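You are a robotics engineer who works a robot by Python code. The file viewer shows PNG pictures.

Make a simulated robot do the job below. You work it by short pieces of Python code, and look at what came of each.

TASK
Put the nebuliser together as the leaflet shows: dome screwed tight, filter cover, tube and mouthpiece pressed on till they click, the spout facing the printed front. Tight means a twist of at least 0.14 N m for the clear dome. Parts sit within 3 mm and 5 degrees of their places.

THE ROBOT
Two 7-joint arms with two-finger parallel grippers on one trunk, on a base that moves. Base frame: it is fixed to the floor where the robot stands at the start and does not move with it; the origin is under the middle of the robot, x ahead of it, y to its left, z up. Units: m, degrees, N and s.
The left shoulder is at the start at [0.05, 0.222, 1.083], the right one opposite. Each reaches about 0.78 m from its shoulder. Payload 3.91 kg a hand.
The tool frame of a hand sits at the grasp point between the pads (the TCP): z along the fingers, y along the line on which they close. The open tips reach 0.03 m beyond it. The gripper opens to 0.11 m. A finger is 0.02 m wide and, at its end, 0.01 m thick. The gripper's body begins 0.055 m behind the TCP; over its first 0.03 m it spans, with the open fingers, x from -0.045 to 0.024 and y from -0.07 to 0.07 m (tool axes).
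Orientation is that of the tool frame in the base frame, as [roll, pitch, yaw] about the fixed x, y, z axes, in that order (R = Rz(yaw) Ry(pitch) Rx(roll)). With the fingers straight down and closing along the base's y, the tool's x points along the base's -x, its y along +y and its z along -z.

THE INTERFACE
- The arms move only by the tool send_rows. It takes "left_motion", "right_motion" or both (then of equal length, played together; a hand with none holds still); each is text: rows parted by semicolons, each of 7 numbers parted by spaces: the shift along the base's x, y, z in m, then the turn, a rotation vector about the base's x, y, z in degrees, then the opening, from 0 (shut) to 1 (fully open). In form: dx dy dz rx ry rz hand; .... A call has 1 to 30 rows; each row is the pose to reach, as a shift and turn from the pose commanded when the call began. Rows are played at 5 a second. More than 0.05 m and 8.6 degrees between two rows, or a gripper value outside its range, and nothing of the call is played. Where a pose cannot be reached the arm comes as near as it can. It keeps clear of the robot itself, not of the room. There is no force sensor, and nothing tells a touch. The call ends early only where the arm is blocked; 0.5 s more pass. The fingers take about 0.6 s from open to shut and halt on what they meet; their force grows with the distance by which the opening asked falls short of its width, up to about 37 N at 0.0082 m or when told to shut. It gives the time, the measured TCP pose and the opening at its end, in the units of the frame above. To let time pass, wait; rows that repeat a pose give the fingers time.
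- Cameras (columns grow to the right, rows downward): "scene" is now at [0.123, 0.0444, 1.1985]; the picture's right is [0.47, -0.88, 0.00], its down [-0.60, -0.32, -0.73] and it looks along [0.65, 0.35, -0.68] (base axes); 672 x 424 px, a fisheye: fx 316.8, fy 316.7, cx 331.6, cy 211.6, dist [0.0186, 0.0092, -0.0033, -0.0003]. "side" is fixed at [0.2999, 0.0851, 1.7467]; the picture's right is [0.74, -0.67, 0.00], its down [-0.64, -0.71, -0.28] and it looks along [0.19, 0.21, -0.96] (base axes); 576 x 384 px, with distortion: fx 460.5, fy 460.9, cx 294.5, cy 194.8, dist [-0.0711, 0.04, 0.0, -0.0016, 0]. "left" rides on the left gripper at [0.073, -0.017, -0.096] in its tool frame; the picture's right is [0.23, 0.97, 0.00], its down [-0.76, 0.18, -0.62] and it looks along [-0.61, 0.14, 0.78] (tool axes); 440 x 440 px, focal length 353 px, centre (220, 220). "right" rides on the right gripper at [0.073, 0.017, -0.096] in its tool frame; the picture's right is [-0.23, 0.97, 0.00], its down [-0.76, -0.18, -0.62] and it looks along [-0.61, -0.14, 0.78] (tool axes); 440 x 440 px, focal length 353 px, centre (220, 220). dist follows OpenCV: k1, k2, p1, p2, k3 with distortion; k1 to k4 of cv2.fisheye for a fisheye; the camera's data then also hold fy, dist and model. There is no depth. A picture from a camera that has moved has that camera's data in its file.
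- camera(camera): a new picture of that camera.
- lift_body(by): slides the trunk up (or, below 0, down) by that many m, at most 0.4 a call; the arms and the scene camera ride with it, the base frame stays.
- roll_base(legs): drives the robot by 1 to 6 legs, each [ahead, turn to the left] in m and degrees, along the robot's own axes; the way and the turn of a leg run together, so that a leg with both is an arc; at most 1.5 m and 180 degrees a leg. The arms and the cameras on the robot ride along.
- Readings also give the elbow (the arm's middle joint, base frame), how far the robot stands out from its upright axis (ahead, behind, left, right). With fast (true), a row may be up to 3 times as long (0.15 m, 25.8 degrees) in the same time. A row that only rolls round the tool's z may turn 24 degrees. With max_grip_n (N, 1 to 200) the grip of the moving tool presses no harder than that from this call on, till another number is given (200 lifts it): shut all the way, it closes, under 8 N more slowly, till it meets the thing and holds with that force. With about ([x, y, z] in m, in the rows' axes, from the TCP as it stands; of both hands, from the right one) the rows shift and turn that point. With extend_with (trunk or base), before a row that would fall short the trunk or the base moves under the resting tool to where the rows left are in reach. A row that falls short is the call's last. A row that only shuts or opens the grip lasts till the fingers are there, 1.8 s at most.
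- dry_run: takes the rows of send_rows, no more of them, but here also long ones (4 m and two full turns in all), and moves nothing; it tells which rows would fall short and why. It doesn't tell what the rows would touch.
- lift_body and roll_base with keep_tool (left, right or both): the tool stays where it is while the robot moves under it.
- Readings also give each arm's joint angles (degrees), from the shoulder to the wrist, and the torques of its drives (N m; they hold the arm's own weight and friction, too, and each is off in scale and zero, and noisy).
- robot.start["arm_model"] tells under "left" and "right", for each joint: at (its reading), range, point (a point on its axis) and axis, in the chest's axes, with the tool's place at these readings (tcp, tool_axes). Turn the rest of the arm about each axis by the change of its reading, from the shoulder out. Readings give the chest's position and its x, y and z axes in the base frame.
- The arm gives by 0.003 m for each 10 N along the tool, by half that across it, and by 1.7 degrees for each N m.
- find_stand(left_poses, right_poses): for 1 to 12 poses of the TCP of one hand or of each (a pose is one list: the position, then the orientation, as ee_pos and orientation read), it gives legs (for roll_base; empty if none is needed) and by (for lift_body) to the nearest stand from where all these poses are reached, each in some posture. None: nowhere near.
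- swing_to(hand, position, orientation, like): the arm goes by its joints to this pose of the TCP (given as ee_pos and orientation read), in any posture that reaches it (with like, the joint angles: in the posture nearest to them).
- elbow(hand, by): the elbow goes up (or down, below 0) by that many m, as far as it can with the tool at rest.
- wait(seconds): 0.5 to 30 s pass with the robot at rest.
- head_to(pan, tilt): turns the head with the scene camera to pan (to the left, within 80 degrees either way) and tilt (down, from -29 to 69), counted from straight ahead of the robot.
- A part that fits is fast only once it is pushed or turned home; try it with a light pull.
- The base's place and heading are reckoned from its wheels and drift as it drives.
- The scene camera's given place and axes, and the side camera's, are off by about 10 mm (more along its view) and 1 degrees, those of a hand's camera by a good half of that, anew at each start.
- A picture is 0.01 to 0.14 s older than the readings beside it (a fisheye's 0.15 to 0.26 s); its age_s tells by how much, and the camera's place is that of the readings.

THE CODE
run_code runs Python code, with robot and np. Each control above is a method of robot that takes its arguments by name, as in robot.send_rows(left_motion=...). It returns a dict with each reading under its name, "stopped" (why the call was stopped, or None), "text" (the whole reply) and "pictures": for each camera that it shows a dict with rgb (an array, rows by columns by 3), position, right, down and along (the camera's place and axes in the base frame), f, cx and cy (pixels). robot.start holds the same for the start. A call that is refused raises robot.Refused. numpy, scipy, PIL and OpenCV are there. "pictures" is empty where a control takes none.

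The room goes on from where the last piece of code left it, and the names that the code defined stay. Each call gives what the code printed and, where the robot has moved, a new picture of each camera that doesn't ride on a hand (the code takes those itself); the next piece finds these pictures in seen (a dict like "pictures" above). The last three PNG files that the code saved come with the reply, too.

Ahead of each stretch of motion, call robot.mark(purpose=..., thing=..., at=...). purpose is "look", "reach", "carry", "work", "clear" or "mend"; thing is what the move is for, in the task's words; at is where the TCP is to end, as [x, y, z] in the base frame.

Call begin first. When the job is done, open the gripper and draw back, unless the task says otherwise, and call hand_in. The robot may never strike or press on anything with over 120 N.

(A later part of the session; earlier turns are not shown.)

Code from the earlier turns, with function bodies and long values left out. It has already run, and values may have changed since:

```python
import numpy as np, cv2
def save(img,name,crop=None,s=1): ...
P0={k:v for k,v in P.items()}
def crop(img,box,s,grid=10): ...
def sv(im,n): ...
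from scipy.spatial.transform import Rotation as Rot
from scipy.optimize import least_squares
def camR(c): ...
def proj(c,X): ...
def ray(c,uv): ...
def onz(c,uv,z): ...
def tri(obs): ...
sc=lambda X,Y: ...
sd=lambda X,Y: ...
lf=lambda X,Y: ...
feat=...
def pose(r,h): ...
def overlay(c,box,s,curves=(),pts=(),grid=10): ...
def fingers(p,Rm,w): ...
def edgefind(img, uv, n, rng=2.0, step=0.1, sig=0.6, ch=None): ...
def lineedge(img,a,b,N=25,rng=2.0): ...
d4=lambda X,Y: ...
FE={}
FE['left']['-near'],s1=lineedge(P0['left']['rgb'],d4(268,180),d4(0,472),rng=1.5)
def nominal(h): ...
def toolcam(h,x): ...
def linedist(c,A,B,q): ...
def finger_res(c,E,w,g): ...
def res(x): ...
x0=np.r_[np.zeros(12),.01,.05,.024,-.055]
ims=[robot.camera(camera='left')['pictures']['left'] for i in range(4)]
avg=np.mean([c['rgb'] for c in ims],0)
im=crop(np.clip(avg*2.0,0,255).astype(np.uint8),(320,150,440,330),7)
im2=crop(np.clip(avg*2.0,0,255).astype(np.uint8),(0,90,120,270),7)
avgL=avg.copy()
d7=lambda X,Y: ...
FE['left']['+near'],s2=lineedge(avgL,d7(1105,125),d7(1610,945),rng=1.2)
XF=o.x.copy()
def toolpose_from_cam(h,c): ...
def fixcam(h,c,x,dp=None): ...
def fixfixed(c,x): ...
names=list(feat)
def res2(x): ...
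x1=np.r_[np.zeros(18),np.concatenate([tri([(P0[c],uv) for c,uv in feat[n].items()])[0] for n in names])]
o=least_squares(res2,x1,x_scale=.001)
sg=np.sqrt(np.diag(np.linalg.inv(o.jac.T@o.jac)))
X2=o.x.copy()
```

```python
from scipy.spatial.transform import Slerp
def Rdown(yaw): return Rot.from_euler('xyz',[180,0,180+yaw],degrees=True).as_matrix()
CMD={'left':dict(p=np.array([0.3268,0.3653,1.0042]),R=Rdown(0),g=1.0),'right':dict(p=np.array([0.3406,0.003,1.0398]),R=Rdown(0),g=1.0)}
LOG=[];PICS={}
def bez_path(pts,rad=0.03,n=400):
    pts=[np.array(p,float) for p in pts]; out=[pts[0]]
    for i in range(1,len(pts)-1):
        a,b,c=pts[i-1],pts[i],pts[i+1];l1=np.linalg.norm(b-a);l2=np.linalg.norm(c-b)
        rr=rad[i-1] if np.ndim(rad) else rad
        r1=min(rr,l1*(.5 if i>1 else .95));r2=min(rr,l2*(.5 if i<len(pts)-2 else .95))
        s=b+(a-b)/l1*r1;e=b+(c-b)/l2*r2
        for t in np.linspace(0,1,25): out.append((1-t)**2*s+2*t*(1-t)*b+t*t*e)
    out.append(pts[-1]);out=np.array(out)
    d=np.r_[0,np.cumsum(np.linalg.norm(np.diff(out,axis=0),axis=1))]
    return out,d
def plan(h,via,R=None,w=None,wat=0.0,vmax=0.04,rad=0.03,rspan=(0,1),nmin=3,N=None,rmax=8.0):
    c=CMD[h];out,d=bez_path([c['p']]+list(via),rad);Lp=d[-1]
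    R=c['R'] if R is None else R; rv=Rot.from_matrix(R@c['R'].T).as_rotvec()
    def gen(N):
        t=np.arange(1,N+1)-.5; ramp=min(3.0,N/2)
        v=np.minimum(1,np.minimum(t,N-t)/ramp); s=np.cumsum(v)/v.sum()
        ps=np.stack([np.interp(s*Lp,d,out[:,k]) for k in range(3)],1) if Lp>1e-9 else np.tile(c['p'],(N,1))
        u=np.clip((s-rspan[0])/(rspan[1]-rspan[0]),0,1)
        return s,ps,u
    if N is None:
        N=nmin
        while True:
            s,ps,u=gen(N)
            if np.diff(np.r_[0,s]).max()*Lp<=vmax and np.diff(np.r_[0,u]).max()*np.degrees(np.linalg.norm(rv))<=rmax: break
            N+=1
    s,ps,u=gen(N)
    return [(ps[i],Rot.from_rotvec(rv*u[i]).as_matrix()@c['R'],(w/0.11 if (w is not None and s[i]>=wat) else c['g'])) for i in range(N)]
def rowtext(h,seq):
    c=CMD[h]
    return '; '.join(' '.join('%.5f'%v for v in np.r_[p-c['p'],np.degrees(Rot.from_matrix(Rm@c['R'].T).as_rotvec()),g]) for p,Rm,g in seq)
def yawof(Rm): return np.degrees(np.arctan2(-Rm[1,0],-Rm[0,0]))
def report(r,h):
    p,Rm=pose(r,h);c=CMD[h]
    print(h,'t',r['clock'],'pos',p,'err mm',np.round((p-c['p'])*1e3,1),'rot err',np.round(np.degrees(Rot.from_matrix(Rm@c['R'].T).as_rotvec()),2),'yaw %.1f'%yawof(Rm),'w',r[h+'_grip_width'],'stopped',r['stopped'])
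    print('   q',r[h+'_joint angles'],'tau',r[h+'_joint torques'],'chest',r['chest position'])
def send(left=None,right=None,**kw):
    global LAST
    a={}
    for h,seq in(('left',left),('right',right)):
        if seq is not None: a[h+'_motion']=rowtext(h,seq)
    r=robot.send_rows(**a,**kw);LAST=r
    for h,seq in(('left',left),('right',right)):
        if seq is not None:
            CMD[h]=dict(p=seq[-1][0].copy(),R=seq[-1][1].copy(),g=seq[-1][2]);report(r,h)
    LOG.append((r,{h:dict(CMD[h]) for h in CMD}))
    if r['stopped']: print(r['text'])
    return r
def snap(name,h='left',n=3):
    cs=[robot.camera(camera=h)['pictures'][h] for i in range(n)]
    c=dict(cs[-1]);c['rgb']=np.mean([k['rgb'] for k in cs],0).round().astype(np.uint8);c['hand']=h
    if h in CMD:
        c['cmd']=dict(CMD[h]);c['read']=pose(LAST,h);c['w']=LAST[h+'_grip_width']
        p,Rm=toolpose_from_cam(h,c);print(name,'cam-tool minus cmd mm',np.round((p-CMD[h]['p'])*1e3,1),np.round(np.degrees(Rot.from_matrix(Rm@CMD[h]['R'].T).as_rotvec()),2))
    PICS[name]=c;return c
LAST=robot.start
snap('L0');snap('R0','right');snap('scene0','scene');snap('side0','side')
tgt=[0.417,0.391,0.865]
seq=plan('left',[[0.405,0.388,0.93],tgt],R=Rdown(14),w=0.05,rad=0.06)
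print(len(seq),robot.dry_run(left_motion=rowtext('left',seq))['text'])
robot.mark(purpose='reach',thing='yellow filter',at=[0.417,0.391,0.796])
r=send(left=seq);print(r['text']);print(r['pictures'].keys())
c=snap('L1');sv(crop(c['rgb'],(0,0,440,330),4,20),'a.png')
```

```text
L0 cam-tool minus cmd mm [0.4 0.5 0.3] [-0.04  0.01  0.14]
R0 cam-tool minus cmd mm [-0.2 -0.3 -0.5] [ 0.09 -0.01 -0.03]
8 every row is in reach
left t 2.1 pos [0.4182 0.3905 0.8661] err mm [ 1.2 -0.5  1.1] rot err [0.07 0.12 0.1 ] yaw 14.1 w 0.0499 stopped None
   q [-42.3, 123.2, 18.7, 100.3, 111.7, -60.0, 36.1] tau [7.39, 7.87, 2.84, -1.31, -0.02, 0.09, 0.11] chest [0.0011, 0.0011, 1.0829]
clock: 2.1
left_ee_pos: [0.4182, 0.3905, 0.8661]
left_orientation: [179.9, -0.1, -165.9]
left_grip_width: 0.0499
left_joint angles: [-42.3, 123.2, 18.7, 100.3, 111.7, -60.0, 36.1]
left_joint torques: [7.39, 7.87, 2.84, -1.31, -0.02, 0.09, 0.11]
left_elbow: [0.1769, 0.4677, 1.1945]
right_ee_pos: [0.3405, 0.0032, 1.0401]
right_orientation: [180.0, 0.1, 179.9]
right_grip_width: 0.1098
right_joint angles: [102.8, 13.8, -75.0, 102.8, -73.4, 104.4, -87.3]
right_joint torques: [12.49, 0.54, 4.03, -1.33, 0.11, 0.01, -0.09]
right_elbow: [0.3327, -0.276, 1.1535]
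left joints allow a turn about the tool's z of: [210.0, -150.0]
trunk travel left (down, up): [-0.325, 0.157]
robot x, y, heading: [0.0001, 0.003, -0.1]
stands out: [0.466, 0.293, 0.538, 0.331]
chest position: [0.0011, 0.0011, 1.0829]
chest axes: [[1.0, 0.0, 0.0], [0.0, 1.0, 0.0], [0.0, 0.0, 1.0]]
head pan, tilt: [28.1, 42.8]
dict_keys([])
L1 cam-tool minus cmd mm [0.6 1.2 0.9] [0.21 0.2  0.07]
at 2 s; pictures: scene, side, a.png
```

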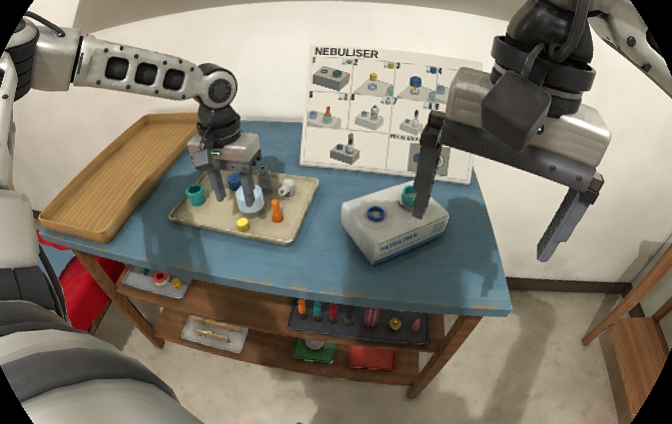

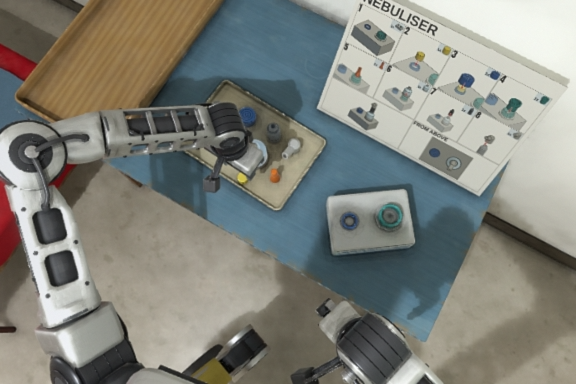

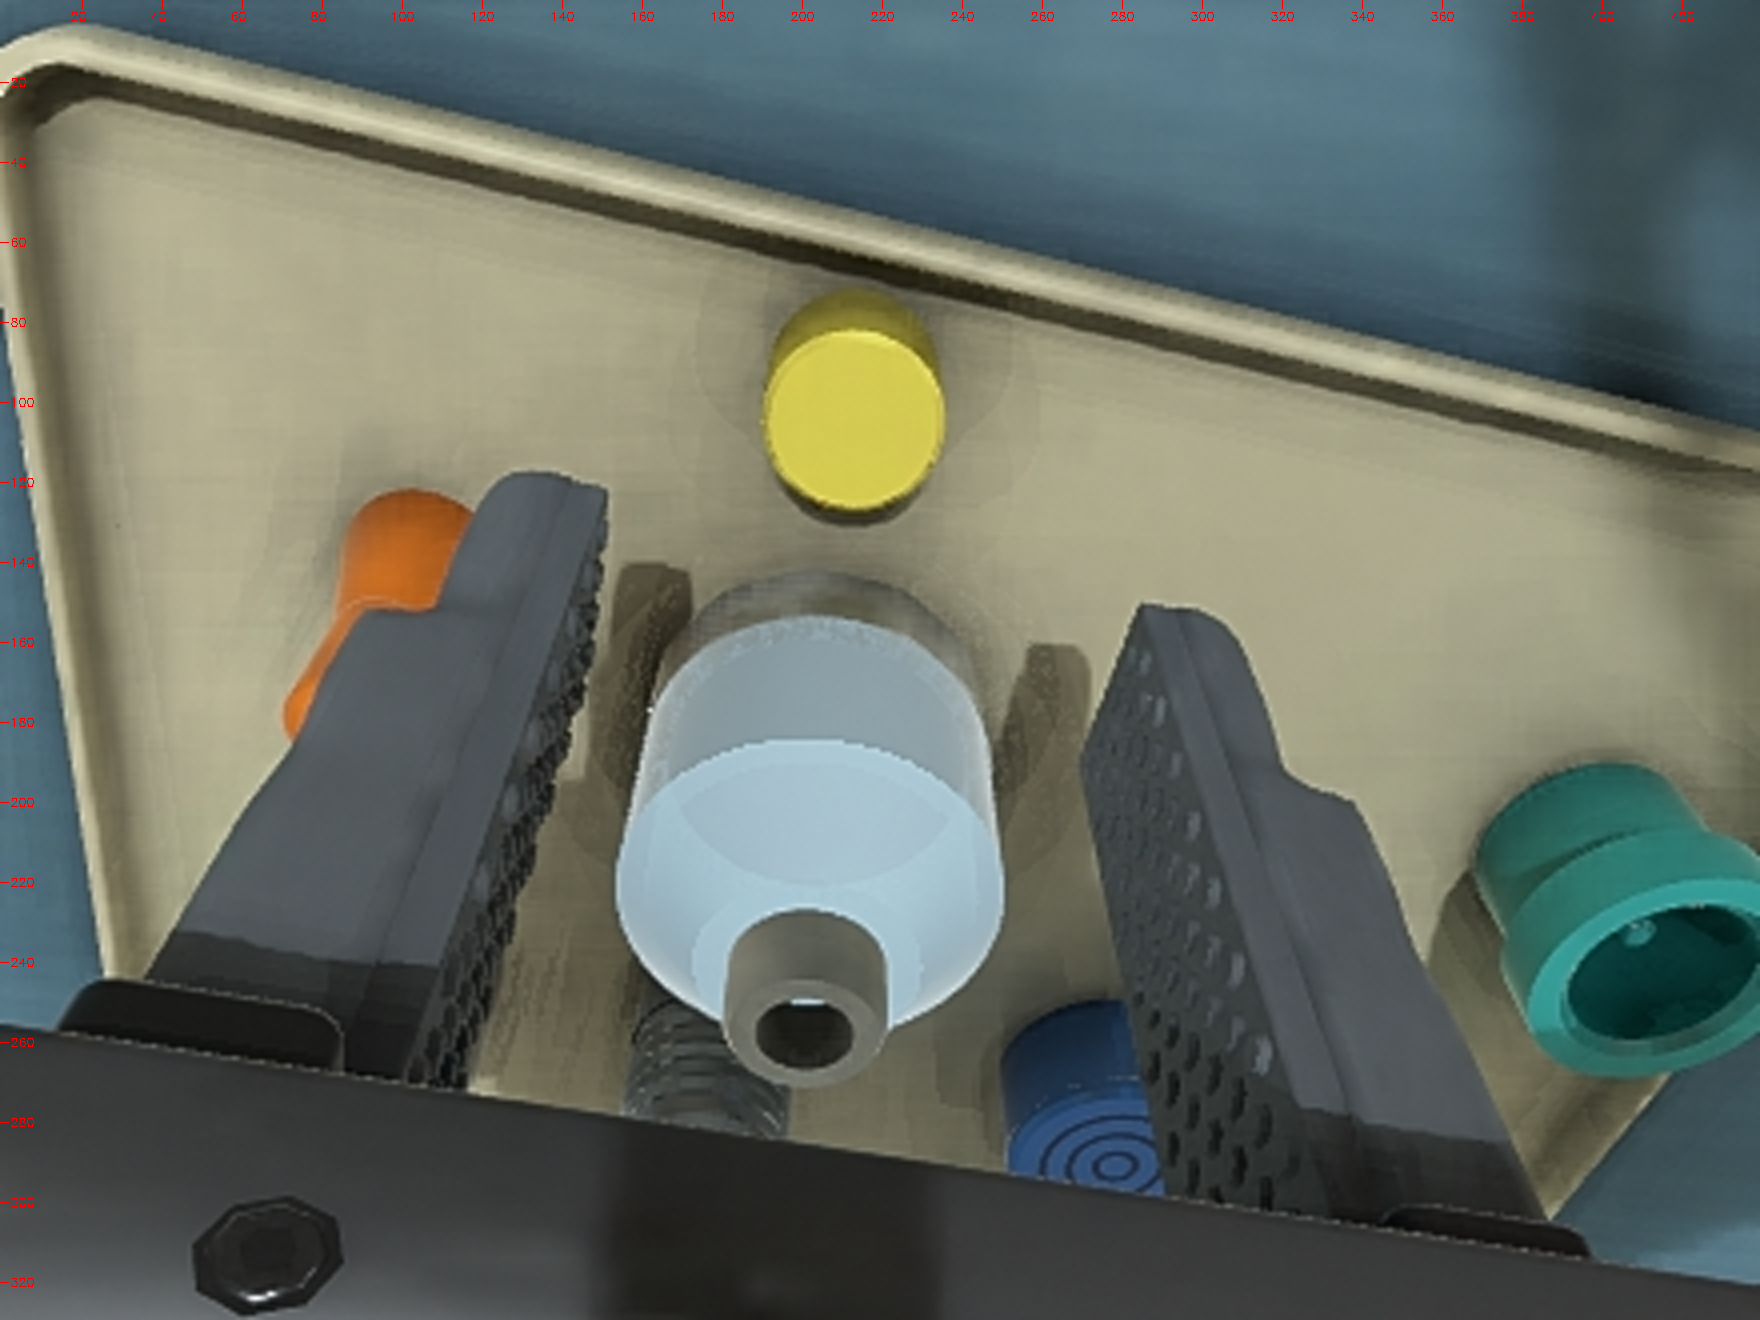

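```python
PAR={};PRI={};OBS={}
def par(n,v,sig=None,mean=None):
    v=np.atleast_1d(np.array(v,float));PAR[n]=v.copy()
    if sig is not None: PRI[n]=(v.copy() if mean is None else np.atleast_1d(np.array(mean,float)),np.broadcast_to(np.array(sig,float),v.shape).copy())
par('mount_left',XF[:6],[.006]*3+[.01]*3,np.zeros(6));par('mount_right',XF[6:12],[.006]*3+[.01]*3,np.zeros(6))
par('fing',XF[12:16],[.002,.01,.003,.003],[.01,0,.024,-.055])
par('mount_scene',X2[:6],[.008]*3+[.012]*3,np.zeros(6));par('mount_side',X2[6:12],[.008]*3+[.012]*3,np.zeros(6))
def basepose(c):
    if 'base' not in c:
        p1,R1=toolpose_from_cam(c['hand'],c);p2,R2=c['read']
        c['base']=((p1+p2)/2,Rot.from_matrix([R1,R2]).mean().as_matrix())
    return c['base']
def tool(name,V=None):
    V=V or PAR;c=PICS[name];p,Rm=basepose(c)
    if 'pose_'+name not in PAR: par('pose_'+name,np.zeros(6),[.0005]*3+[.0015]*3)
    d=V.get('pose_'+name,np.zeros(6));return p+d[:3],Rot.from_rotvec(d[3:]).as_matrix()@Rm
def cam(name,V=None):
    V=V or PAR;c=PICS[name];h=c['hand']
    if h in('scene','side'): return fixfixed(c,V['mount_'+h])
    p,Rm=tool(name,V);tc=toolcam(h,V['mount_'+h]);d=dict(c)
    d.update(position=p+Rm@tc['position'],right=Rm@tc['right'],down=Rm@tc['down'],along=Rm@tc['along'],cx=219.5,cy=219.5);return d
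def rays(c,uv):
    if c.get('model') is None:
        d=np.c_[(uv[:,0]-c['cx'])/c['f'],(uv[:,1]-c['cy'])/c['f'],np.ones(len(uv))]@camR(c);return d
    return np.array([ray(c,u) for u in uv])
# a circle: (object origin param [x,y,z], circle param [r,dz]); held objects live in the tool frame
def frame(obj,pic,V):
    o=V[obj]
    if obj.startswith('held'):
        p,Rm=tool(pic,V);F=Rm@np.diag([-1,1,-1.]);O=p+Rm@o[:3]
    else: F=np.eye(3);O=o[:3]
    if len(o)>3: F=F@Rot.from_rotvec([o[3],o[4],0]).as_matrix()
    return O,F
def circ(obj,cn,pic,V=None,th=None):
    V=V or PAR;O,F=frame(obj,pic,V);r,dz=V[cn] if isinstance(cn,str) else cn
    th=np.linspace(0,2*np.pi,73) if th is None else th
    return O+np.c_[r*np.cos(th),r*np.sin(th),np.full(len(th),dz)]@F.T
def circ_res(c,obj,cn,pic,q,V):
    O,F=frame(obj,pic,V);r,dz=V[cn];d=rays(c,q)@F;o=(c['position']-O)@F
    X=o+d*((dz-o[2])/d[:,2])[:,None];th=np.arctan2(X[:,1],X[:,0])
    a=proj(c,circ(obj,cn,pic,V,th));b=proj(c,circ(obj,cn,pic,V,th+.01));t=b-a;t/=np.linalg.norm(t,axis=1)[:,None]
    return (q-a)[:,0]*t[:,1]-(q-a)[:,1]*t[:,0]
def ob_res(k,ob,V,cams):
    if ob['kind']=='fing': return finger_res(toolcam(ob['hand'],V['mount_'+ob['hand']]),ob['E'],ob['w'],V['fing'])*.7
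    pic=ob['pic']
    if pic not in cams: cams[pic]=cam(pic,V)
    c=cams[pic]
    if ob['kind']=='circ': return circ_res(c,ob['obj'],ob['cn'],pic,ob['q'],V)/ob['sig']*np.sqrt(min(1,5/len(ob['q'])))
    if ob['kind']=='pt':
        O,F=frame(ob['obj'],pic,V);dz=V[ob['cn']][1] if ob.get('cn') else 0
        return (proj(c,O+F[:,2]*dz)[0]-ob['q'])/ob['sig']
    if ob['kind']=='fn': return ob['fn'](c,V)
def deps(ob):
    if ob['kind']=='fing': return {'mount_'+ob['hand'],'fing'}
    return {'mount_'+PICS[ob['pic']]['hand'],'pose_'+ob['pic'],ob.get('obj'),ob.get('cn')}|set(ob.get('deps',()))
def solve(free=None,iters=6,show=()):
    for ob in OBS.values():
        if 'pic' in ob and PICS[ob['pic']]['hand'] in CMD: tool(ob['pic'])
    names=[n for n in PAR if free is None or n in free];idx={};k=0
    for n in names: idx[n]=k;k+=len(PAR[n])
    obs=[(key,ob,[n for n in deps(ob) if n in idx]) for key,ob in OBS.items()];obs=[o for o in obs if o[2]]
    for it in range(iters):
        H=np.zeros((k,k));g=np.zeros(k);cost=0;cams={};cc={}
        for key,ob,dn in obs:
            r=ob_res(key,ob,PAR,cams);w=1/np.sqrt(1+(r/2.5)**2) if it>1 else np.ones(len(r));cols=[];J=[]
            for n in dn:
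                for j in range(len(PAR[n])):
                    V=dict(PAR);V[n]=PAR[n].copy();V[n][j]+=1e-6
                    cm=cc.setdefault((n,j),{}) if n[:5] in('mount','pose_') else cams
                    J.append((ob_res(key,ob,V,cm)-r)/1e-6);cols.append(idx[n]+j)
            J=np.array(J).T*w[:,None];H[np.ix_(cols,cols)]+=J.T@J;g[cols]+=J.T@(r*w);cost+=(r*w)@(r*w);ob['rms']=np.sqrt(r@r)
        for n in names:
            m,s=PRI.get(n,(PAR[n],np.full(len(PAR[n]),.05)));i=np.arange(len(m))+idx[n];H[i,i]+=1/s**2;g[i]+=(PAR[n]-m)/s**2;cost+=(((PAR[n]-m)/s)**2).sum()
        dx=-np.linalg.solve(H,g)
        for n in names: PAR[n]=PAR[n]+dx[idx[n]:idx[n]+len(PAR[n])]
        if abs(dx).max()<2e-5 and it>1: break
    sg=np.sqrt(np.diag(np.linalg.inv(H)));print('cost %.1f'%cost,'worst',[(key,round(ob['rms'],1)) for key,ob,_ in sorted(obs,key=lambda o:-o[1]['rms'])[:4]])
    for n in names:
        if any(n.startswith(s) for s in show): print(' ',n,np.round(PAR[n]*1e3,1),'+-',np.round(sg[idx[n]:idx[n]+len(PAR[n])]*1e3,1))
def pick(pic,obj,cn,pts,sig=.5): OBS[(pic,obj,cn)]=dict(kind='circ',pic=pic,obj=obj,cn=cn,q=np.array(pts,float),sig=sig)
def point(pic,obj,uv,cn=None,sig=.5): OBS[(pic,obj,cn,'c')]=dict(kind='pt',pic=pic,obj=obj,cn=cn,q=np.array(uv,float),sig=sig)
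def auto(pic,obj,cn,arcs=((-180,180),),rng=1.5,sig=.3,ch=None,ming=4):
    # arcs in degrees; 0 = side facing the camera
    c=cam(pic);O,F=frame(obj,pic,PAR);o=(c['position']-O)@F;t0=np.arctan2(o[1],o[0])
    th=np.concatenate([np.radians(np.arange(a,b,6.)) for a,b in arcs])+t0
    a=proj(c,circ(obj,cn,pic,th=th));b=proj(c,circ(obj,cn,pic,th=th+.01));t=b-a;t/=np.linalg.norm(t,axis=1)[:,None]
    q,g,ok=edgefind(c['rgb'],a,np.c_[t[:,1],-t[:,0]],rng,ch=ch);ok&=(g>ming)&(q[:,0]>1)&(q[:,0]<c['rgb'].shape[1]-2)&(q[:,1]>1)
    if ok.sum()>=4: pick(pic,obj,cn,q[ok],sig)
    else: print('few edges',pic,obj,cn)
def view(pic,box,s,items=(),grid=10,dots=True,gain=1):
    c=cam(pic);c['rgb']=np.clip(c['rgb']*float(gain),0,255).astype(np.uint8)
    im=overlay(c,box,s,[circ(o,cn,pic) for o,cn in items],grid=grid)
    if dots:
        for ob in OBS.values():
            if ob.get('pic')==pic and 'q' in ob:
                for u in np.atleast_2d(ob['q']): cv2.circle(im,(int((u[0]-box[0]+.5)*s),int((u[1]-box[1]+.5)*s)),1,(255,0,0),-1)
    return im
def D(box,s): return lambda *pts:[(X/s+box[0]-.5,Y/s+box[1]-.5) for X,Y in pts]
for h in('left','right'): OBS['f0'+h]=dict(kind='fing',hand=h,E=FE[h],w=.11)
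# fingers at the 0.05 opening
e4=D((0,0),4);E={}
for k,(a,b) in {'+tip':e4((1140,605),(1082,768)),'+far':e4((1082,768),(1165,1190)),'+near':e4((1141,605),(1310,1100)),'-near':e4((606,490),(440,960))}.items():
    E[k],s=lineedge(PICS['L1']['rgb'],a,b,rng=1.5);print(k,len(E[k]),s)
OBS['f1']=dict(kind='fing',hand='left',E=E,w=.05)
zf=0.763
par('yel',[.417,.391,zf]);par('yel.bot',[.0115,0],[.01,1e-6]);par('yel.top',[.0115,.019])
par('dome',[.470,.411,zf]);par('dome.bot',[.027,0],[.01,1e-6]);par('dome.top',[.009,.073]);par('dome.hole',[.005,.073]);par('dome.sh',[.025,.045]);par('dome.sk',[.025,.014]);par('dome.nk',[.009,.058])
l0=D((140,115),6)
pick('L1','yel','yel.top',e4((853,330),(765,420),(945,420),(853,510),(790,357),(917,357)))
pick('L1','yel','yel.bot',e4((853,289),(795,310),(910,308),(775,340),(930,338)))
pick('L0','yel','yel.top',l0((485,126),(416,190),(555,190),(485,254)))
pick('L0','yel','yel.bot',l0((483,80),(440,95),(528,95)))
pick('L1','dome','dome.hole',e4((756,1034),(853,1034),(804,1068),(804,999)));pick('L0','dome','dome.hole',l0((495,666),(570,666),(532,696),(532,636)))
pick('L1','dome','dome.top',e4((806,1087),(740,1062),(872,1062),(806,980)));pick('L0','dome','dome.top',l0((532,712),(480,690),(585,690)))
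pick('L1','dome','dome.sh',e4((812,739),(617,885),(1004,885),(680,780),(945,780),(680,995)));pick('L0','dome','dome.sh',l0((530,437),(372,555),(685,555),(420,470),(640,470)))
pick('L1','dome','dome.sk',e4((818,617),(700,655),(935,655)));pick('L0','dome','dome.sk',l0((528,335),(430,367),(625,367)))
pick('L1','dome','dome.bot',e4((820,570),(720,597),(920,597)));pick('L0','dome','dome.bot',l0((528,291),(440,315),(615,315)))
pick('L1','dome','dome.nk',e4((807,908),(750,930),(865,930)));pick('L0','dome','dome.nk',l0((530,568),(490,582),(572,582)))
for n,key,cn in(('yel','yellow','yel.top'),('dome','dome','dome.hole')):
    for cnm in('scene','side'): point(cnm+'0',n,feat[key][cnm],cn,.4)
solve(show=('yel','dome'))
for p in('L0','L1'):
    auto(p,'yel','yel.top');auto(p,'yel','yel.bot',[(-70,70)]);auto(p,'dome','dome.hole',[(60,300)]);auto(p,'dome','dome.top',[(110,250)])
    auto(p,'dome','dome.sh',[(-120,120)]);auto(p,'dome','dome.sk',[(-60,60)]);auto(p,'dome','dome.bot',[(-50,50)]);auto(p,'dome','dome.nk',[(-60,60)])
solve(show=('yel','dome','mount','pose','fing'))
it=[('yel',k) for k in PAR if k.startswith('yel.')]+[('dome',k) for k in PAR if k.startswith('dome.')]
sv(np.hstack([view('L1',(145,60,265,280),5,it),view('L0',(190,120,270,230),10,it)]),'a.png')
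```

```text
+tip 24 0.11898703216324474
+far 19 0.20288591292018573
+near 10 0.16712436004813921
-near 23 0.10900854259716787
cost 76.2 worst [('f1', np.float64(6.4)), ('f0left', np.float64(3.6)), (('L1', 'dome', 'dome.sh'), np.float64(2.0)), (('L1', 'yel', 'yel.bot'), np.float64(1.5))]
  yel [418.6 390.3 762.3] +- [0.9 0.5 2.1]
  yel.bot [11.9  0. ] +- [0.3 0. ]
  yel.top [11.6 17. ] +- [0.2 1.3]
  dome [472.3 410.8 760.1] +- [1.3 0.6 3.2]
  dome.bot [27.4  0. ] +- [1.3 0. ]
  dome.top [ 9.5 72.8] +- [0.2 2.8]
  dome.hole [ 6.1 72.5] +- [0.1 2.8]
  dome.sh [26.8 46.4] +- [0.3 2.7]
  dome.sk [26.7 14.1] +- [0.9 3.3]
  dome.nk [ 9.3 59.1] +- [0.6 2.9]
cost 119.8 worst [('f1', np.float64(6.5)), (('L0', 'dome', 'dome.bot'), np.float64(5.0)), ('f0left', np.float64(3.5)), (('L1', 'yel', 'yel.top'), np.float64(3.1))]
  mount_left [-6.6  2.9  4.  -3.8 -2.3  1.2] +- [0.3 0.2 0.2 1.2 2.9 1.6]
  mount_right [  4.9  -0.2 -10.4  -3.2  -2.5  -0.1] +- [0.5 1.  0.4 4.2 4.4 5.2]
  fing [  9.5   3.7  23.5 -55.2] +- [0.1 4.1 2.2 1.9]
  mount_scene [-0.3 -5.7  1.9 -0.6  1.5 -7.8] +- [5.6 5.7 5.8 9.1 9.1 9. ]
  mount_side [-2.4 -3.6  1.8 -6.1  9.4 -1.7] +- [6.7 6.8 7.2 6.6 6.9 9.9]
  yel [417.9 390.3 763.8] +- [0.8 0.5 1.6]
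  yel.bot [11.7 -0. ] +- [0.2 0. ]
  yel.top [11.6 16.3] +- [0.1 0.8]
  dome [472.4 410.8 758.9] +- [1.  0.5 1.8]
  dome.bot [26.9 -0. ] +- [0.5 0. ]
  dome.top [ 9.6 73.5] +- [0.3 1.2]
  dome.hole [ 6.1 73.7] +- [0.1 1.1]
  dome.sh [27.  47.6] +- [0.2 1.1]
  dome.sk [27.3 15.7] +- [0.4 1.3]
  dome.nk [10.2 61.5] +- [0.5 1.3]
  pose_L1 [-0.4 -0.3 -0.2  0.1  1.  -0.2] +- [0.5 0.4 0.5 1.3 1.4 1.4]
  pose_L0 [ 0.4  0.3  0.1  0.7 -1.5  0.5] +- [0.5 0.4 0.5 1.3 1.4 1.4]
at 2 s; pictures: a.png
```

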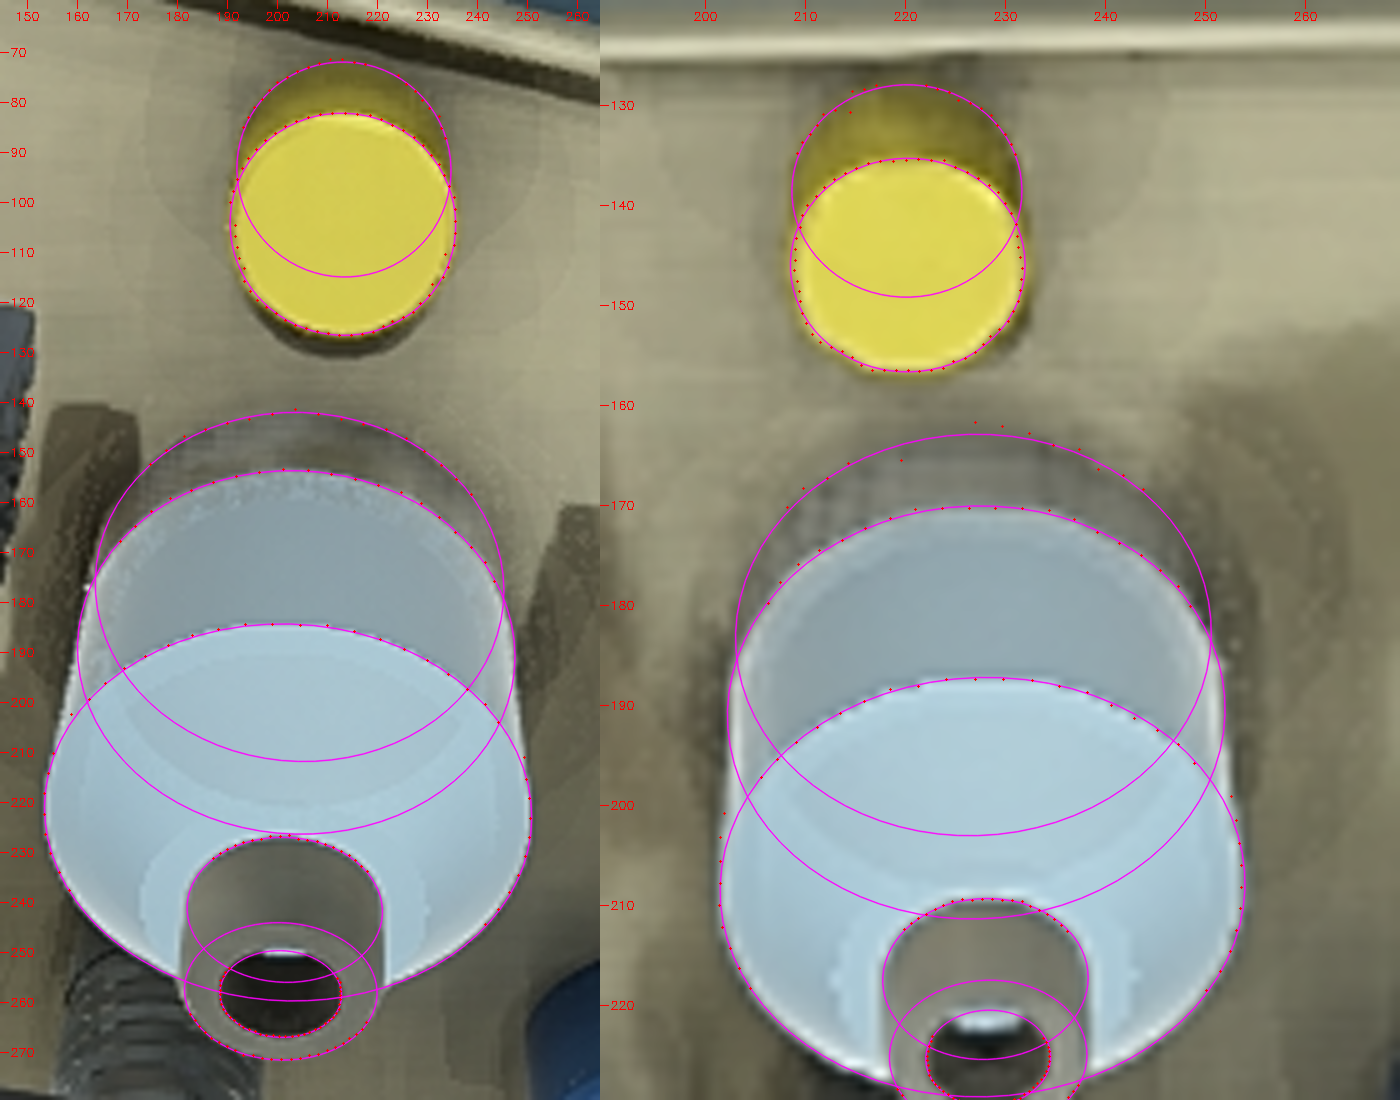

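```python
for key in('f0left','f1'):
    ob=OBS[key]
    for k,q in ob['E'].items():
        r=finger_res(toolcam('left',PAR['mount_left']),{k:q},ob['w'],PAR['fing'])*0.3/np.sqrt(2/len(q)); print(key,k,np.round([r[:3].mean(),r.mean(),r[-3:].mean()],2))
sv(np.hstack([crop(PICS['L1']['rgb'],(350,175,440,285),9),crop(PICS['L1']['rgb'],(230,210,320,320),9)]),'a.png')
sv(crop(PICS['L0']['rgb'],(150,155,310,275),10),'b.png')
```

```text
f0left -near [ 0.27 -0.17 -0.39]
f0left -far [-0.28 -0.25 -0.25]
f0left -tip [-0.21 -0.09  0.11]
f0left +near [0.75 0.73 0.72]
f0left +far [0.58 0.4  0.21]
f0left +tip [0.6  0.35 0.19]
f0left body [-0.04 -0.01 -0.33]
f1 +tip [-0.79 -0.77 -0.8 ]
f1 +far [-0.53 -0.82 -1.07]
f1 +near [-0.82 -0.81 -0.9 ]
f1 -near [1.49 1.33 1.23]
at 2 s; pictures: a.png, b.png
```

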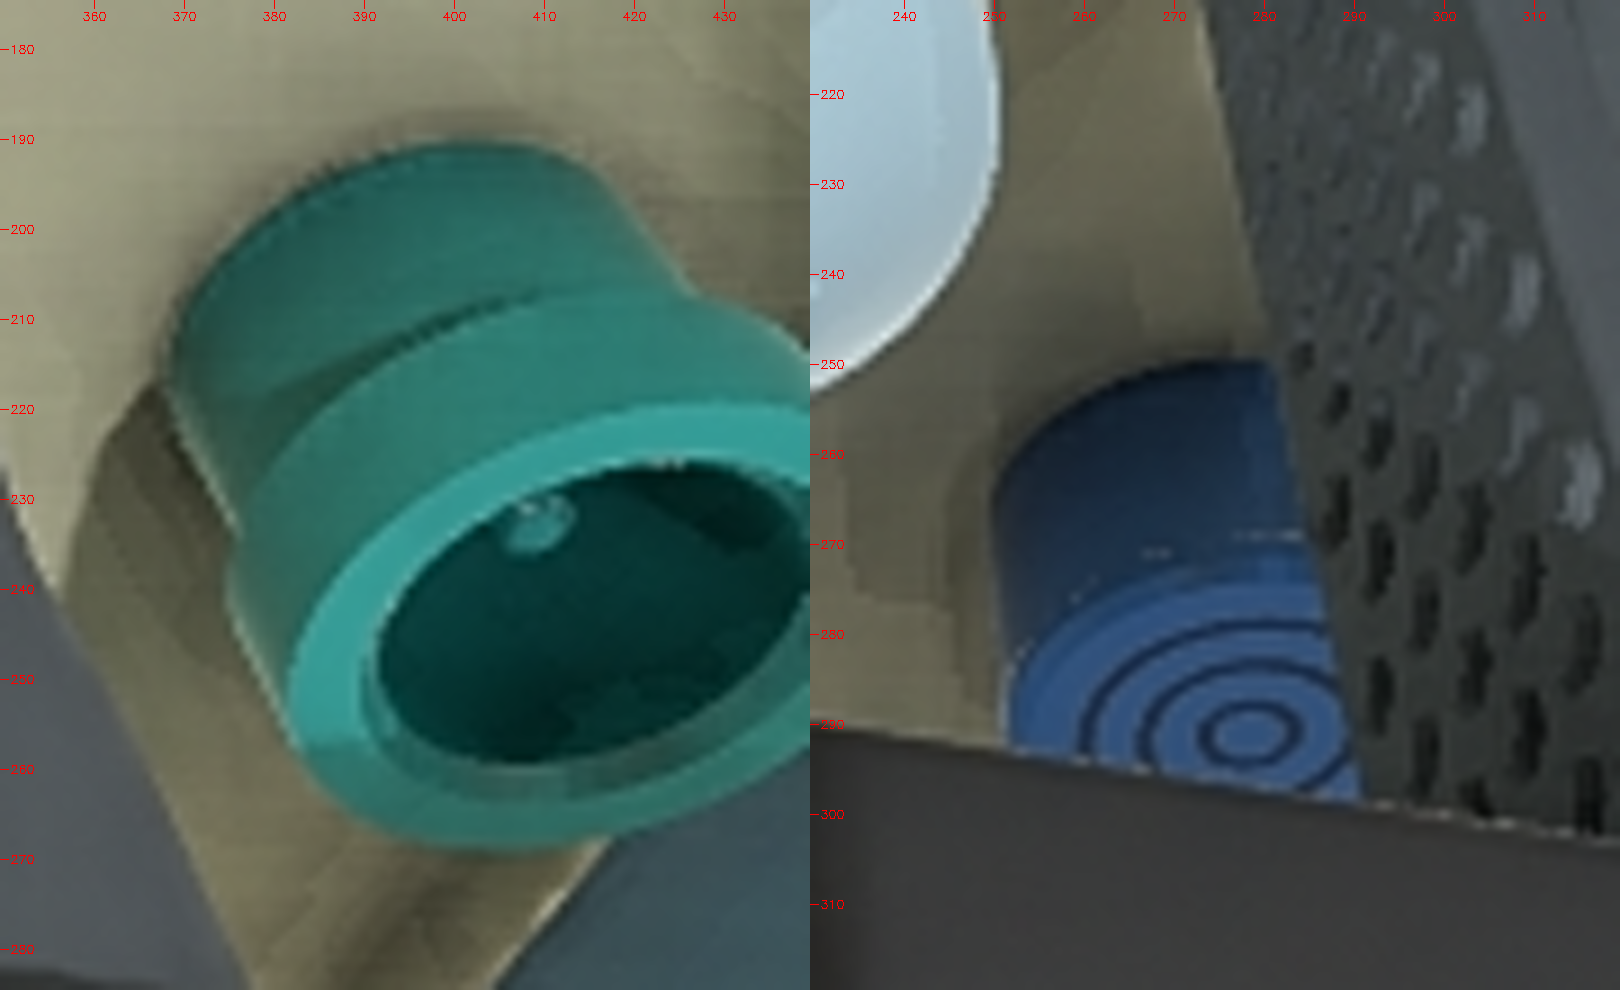

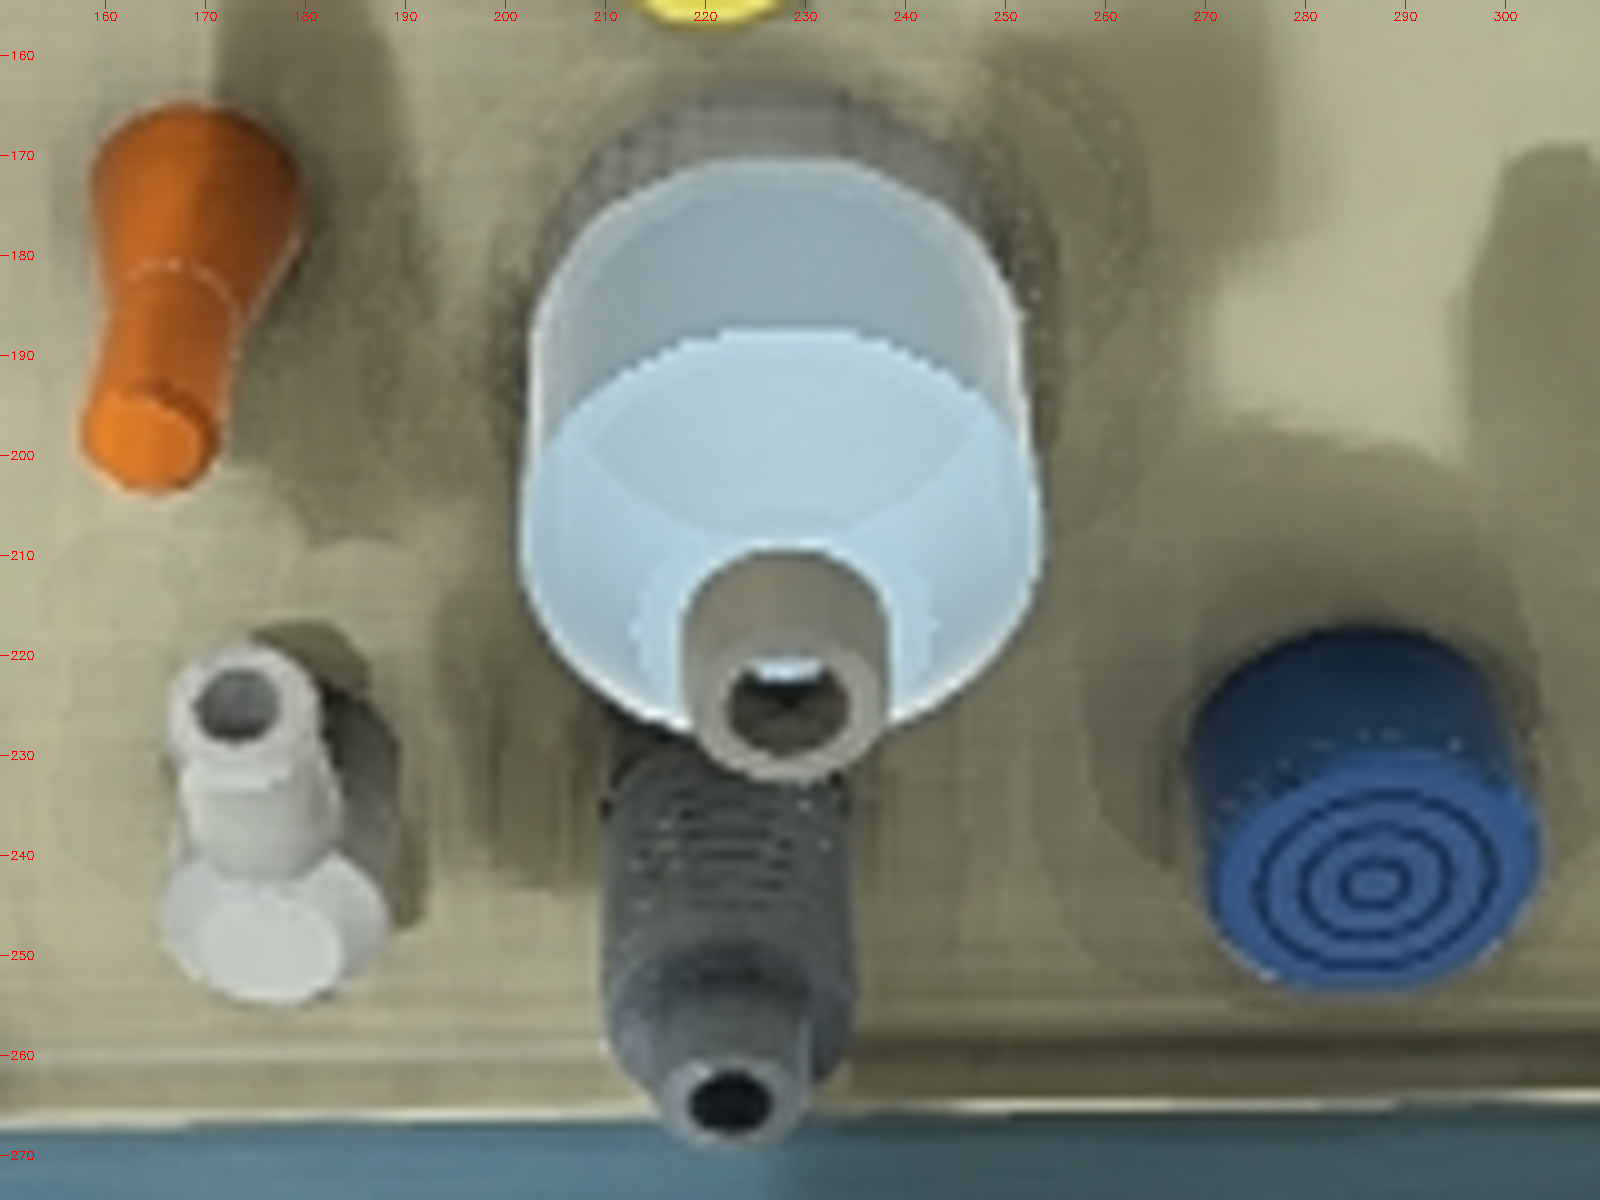

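```python
def finger_res(c,E,w,g):
    w0,k,xb,zb,dl=g;out=[]
    for key,q in E.items():
        if key=='body': A,B=[xb,-.04,zb],[xb,.04,zb]
        else:
            y=(w/2+dl)*(1 if key[0]=='+' else -1)
            if key[1:]=='tip': A,B=[w0,y,.03],[-w0,y,.03]
            else:
                s=1 if key[1:]=='near' else -1
                A,B=[s*w0,y,.03],[s*(w0+k*.05),y,-.02]
        out.append(linedist(c,A,B,q)/0.3*np.sqrt(2/len(q)))
    return np.concatenate(out)
par('fing',np.r_[PAR['fing'],0],[.002,.01,.003,.003,.002],[.01,0,.024,-.055,0])
par('floor',[.762])
def onfloor(n): OBS[('floor',n)]=dict(kind='fn',pic='L0',deps=[n,'floor'],fn=lambda c,V,n=n:np.array([(V[n][2]-V['floor'][0])/.0002]))
a9=D((350,175),9);b9=D((230-90,210),9);b10=D((150,155),10)
par('cup',[.432,.537,zf]);par('cup.bot',[.015,0],[.01,1e-6]);par('cup.top',[.018,.04]);par('cup.in',[.014,.04]);par('cup.fl',[.018,.028])
pick('L1','cup','cup.bot',a9((480,142),(350,170),(230,255),(170,350),(570,160)))
pick('L1','cup','cup.fl',a9((620,290),(450,325),(320,410),(245,510),(740,312)))
pick('L1','cup','cup.top',a9((720,402),(540,435),(400,520),(305,630),(295,730),(370,815),(520,850),(680,820)))
pick('L1','cup','cup.in',a9((660,460),(500,502),(385,610),(365,700),(440,782),(560,800),(720,745)))
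pick('L0','cup','cup.bot',l0((1270,306),(1200,335),(1155,395)))
par('cov',[.519,.496,zf]);par('cov.bot',[.019,0],[.01,1e-6]);par('cov.top',[.018,.025])
point('L1','cov',b9((1249,734))[0],'cov.top',.3);point('L0','cov',b10((1378,884))[0],'cov.top',.3)
pick('L1','cov','cov.bot',b9((1230,358),(1110,385),(1020,450)));pick('L0','cov','cov.bot',b10((1365,622),(1250,660),(1192,740),(1470,655)))
pick('L0','cov','cov.top',b10((1360,995),(1240,960),(1205,890),(1500,945),(1542,860)))
par('cone',[.472,.346,zf]);par('cone.bot',[.011,0],[.01,1e-6]);par('cone.top',[.006,.047]);par('cone.mid',[.007,.022])
pick('L0','cone','cone.bot',b10((190,103),(115,140),(92,200),(270,135),(302,190)));pick('L1','cone','cone.bot',e4((410,488),(365,505),(345,545),(460,503)))
pick('L0','cone','cone.top',b10((150,493),(82,435),(100,475),(200,470),(140,395)));pick('L1','cone','cone.top',e4((283,712),(290,737)))
pick('L0','cone','cone.mid',b10((168,265),(120,280),(222,288)));pick('L1','cone','cone.mid',e4((385,599),(355,608),(425,607)))
par('tube',[.535,.421,zf]);par('tube.top',[.009,.063]);par('tube.sh',[.0145,.05])
point('L0','tube',b10((730,1102))[0],'tube.top',.3);pick('L0','tube','tube.top',b10((730,1150),(655,1100),(808,1100),(730,1057)))
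pick('L0','tube','tube.sh',b10((602,1000),(857,1000),(625,1065),(835,1070)))
par('mp',[.551,.37,zf]);par('mp.top',[.008,.033]);par('mp.sh',[.013,.027]);par('spout',[.514,.3606,.7975])
pick('L0','mp','mp.top',b10((272,1003),(198,948),(345,948),(272,893)));pick('L0','mp','mp.sh',b10((160,915),(388,920),(185,865),(355,865),(180,965),(368,968)))
point('L0','spout',b10((237,706))[0],None,.3)
for n,key,cn in(('cov','blue','cov.top'),('cone','cone','cone.top'),('tube','tube','tube.top'),('mp','mtop','mp.top'),('spout','spout',None),('cup','cup','cup.top')):
    for cnm in('scene','side'): point(cnm+'0',n,feat[key][cnm],cn,.45)
for n in('yel','dome','cup','cov','cone','tube','mp'): onfloor(n)
par('ring',[.5134,.1588,.8266]);par('hold',[.5765,.1113,.8477])
for n,key in(('ring','ring'),('hold','holder')):
    for cnm in('scene','side'): point(cnm+'0',n,feat[key][cnm],None,.5 if n=='ring' else 1)
solve(iters=8,show=('',))
```

```text
cost 117.8 worst [(('L0', 'dome', 'dome.bot'), np.float64(5.6)), (('L1', 'cone', 'cone.mid'), np.float64(5.1)), (('L1', 'yel', 'yel.top'), np.float64(3.1)), (('L0', 'yel', 'yel.bot'), np.float64(2.9))]
  mount_left [-5.3  2.4  2.2 -5.4 -4.8 -0.6] +- [0.3 0.2 0.4 1.2 2.7 1.6]
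  mount_right [  6.    0.2 -12.3  -2.3  -3.    0.7] +- [0.5 1.  0.5 4.2 4.4 5.2]
  fing [  9.7   0.4  23.  -55.6   0.8] +- [0.1 4.1 2.2 1.9 0.1]
  mount_scene [-3.2 -8.3  4.   0.3 -2.5 -5.6] +- [3.9 3.4 4.3 5.8 6.9 5.3]
  mount_side [-2.2 -6.2  1.9 -3.1 10.4 -0. ] +- [6.2 5.7 5.4 5.9 6.3 4.8]
  yel [417.6 390.3 764.1] +- [0.7 0.5 1.4]
  yel.bot [11.6  0. ] +- [0.2 0. ]
  yel.top [11.6 17.1] +- [0.1 0.7]
  dome [470.8 410.5 763.9] +- [0.9 0.5 1.4]
  dome.bot [27.4 -0. ] +- [0.4 0. ]
  dome.top [ 9.5 71.4] +- [0.3 0.8]
  dome.hole [ 6.  71.6] +- [0.1 0.7]
  dome.sh [26.8 45.7] +- [0.2 0.8]
  dome.sk [27.1 13.9] +- [0.4 1. ]
  dome.nk [10.2 59.4] +- [0.4 1. ]
  pose_L1 [-0.2 -0.1  0.  -0.3  0.8  0.5] +- [0.4 0.4 0.5 1.2 1.4 1.3]
  pose_L0 [ 0.3  0.1 -0.   0.1 -1.3 -0.4] +- [0.4 0.4 0.5 1.3 1.3 1.3]
  floor [764.] +- [1.4]
  cup [433.4 540.9 764. ] +- [0.9 1.2 1.4]
  cup.bot [17.9  0. ] +- [0.6 0. ]
  cup.top [21.1 34.9] +- [0.2 0.7]
  cup.in [16.1 34.5] +- [0.2 0.7]
  cup.fl [20.4 21.6] +- [0.5 1. ]
  cov [519.8 496.3 764. ] +- [1.2 0.9 1.4]
  cov.bot [20.3 -0. ] +- [0.7 0. ]
  cov.top [19.7 23.6] +- [0.3 0.8]
  cone [472.  345.5 764. ] +- [0.9 0.5 1.4]
  cone.bot [11.8 -0. ] +- [0.2 0. ]
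  cone.top [ 6.3 46.3] +- [0.2 0.6]
  cone.mid [ 5.5 21.5] +- [0.4 0.9]
  tube [534.9 420.5 764. ] +- [1.6 0.7 1.4]
  tube.top [ 8.1 62. ] +- [0.3 1.4]
  tube.sh [14.6 48.5] +- [0.4 1.6]
  mp [551.8 369.  764. ] +- [1.7 0.6 1.4]
  mp.top [ 8.8 32.2] +- [0.3 1.5]
  mp.sh [13.5 27.8] +- [0.3 1.5]
  spout [514.4 359.7 798.2] +- [1.5 0.6 1.7]
  ring [512.8 157.2 829.1] +- [2.4 1.5 3.4]
  hold [575.5 109.7 850.8] +- [3.9 2.1 4.8]
at 2 s; pictures: none, as the robot has not moved
```

```python
def off(pic):
    p,Rm=tool(pic);return p-PICS[pic]['cmd']['p']
print(off('L0'),off('L1'))
def hold(h,w=None,n=1,seq=None):
    p,Rm,g=seq[-1] if seq else (CMD[h]['p'],CMD[h]['R'],CMD[h]['g'])
    return [(p,Rm,g if w is None else w/0.11)]*n
tgt=np.array([*PAR['yel'][:2],0.804])-off('L1')
seq=plan('left',[tgt],vmax=0.025);seq+=hold('left',0,1,seq)
robot.mark(purpose='reach',thing='yellow filter',at=list(tgt))
r=send(left=seq,max_grip_n=10)
c=snap('L2');it=[('yel','yel.top'),('yel','yel.bot'),('dome','dome.bot'),('dome','dome.sk')]
sv(view('L2',(100,60,340,300),5,it),'a.png')
```

```text
[ 0.0003  0.0001 -0.0001] [0.0007 0.0003 0.001 ]
left t 5.5 pos [0.4162 0.3903 0.802 ] err mm [-0.7  0.2 -1. ] rot err [-0.19 -0.05  0.1 ] yaw 14.1 w 0.0227 stopped None
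   q [-53.5, 124.6, 19.6, 98.4, 108.9, -50.4, 37.5] tau [7.63, 6.61, 2.67, -1.26, 0.04, 0.04, 0.09] chest [0.0011, 0.0011, 1.0829]
L2 cam-tool minus cmd mm [-0.5  2.1  0.5] [-0.13 -0.11  0.22]
at 5 s; pictures: scene, side, a.png
```

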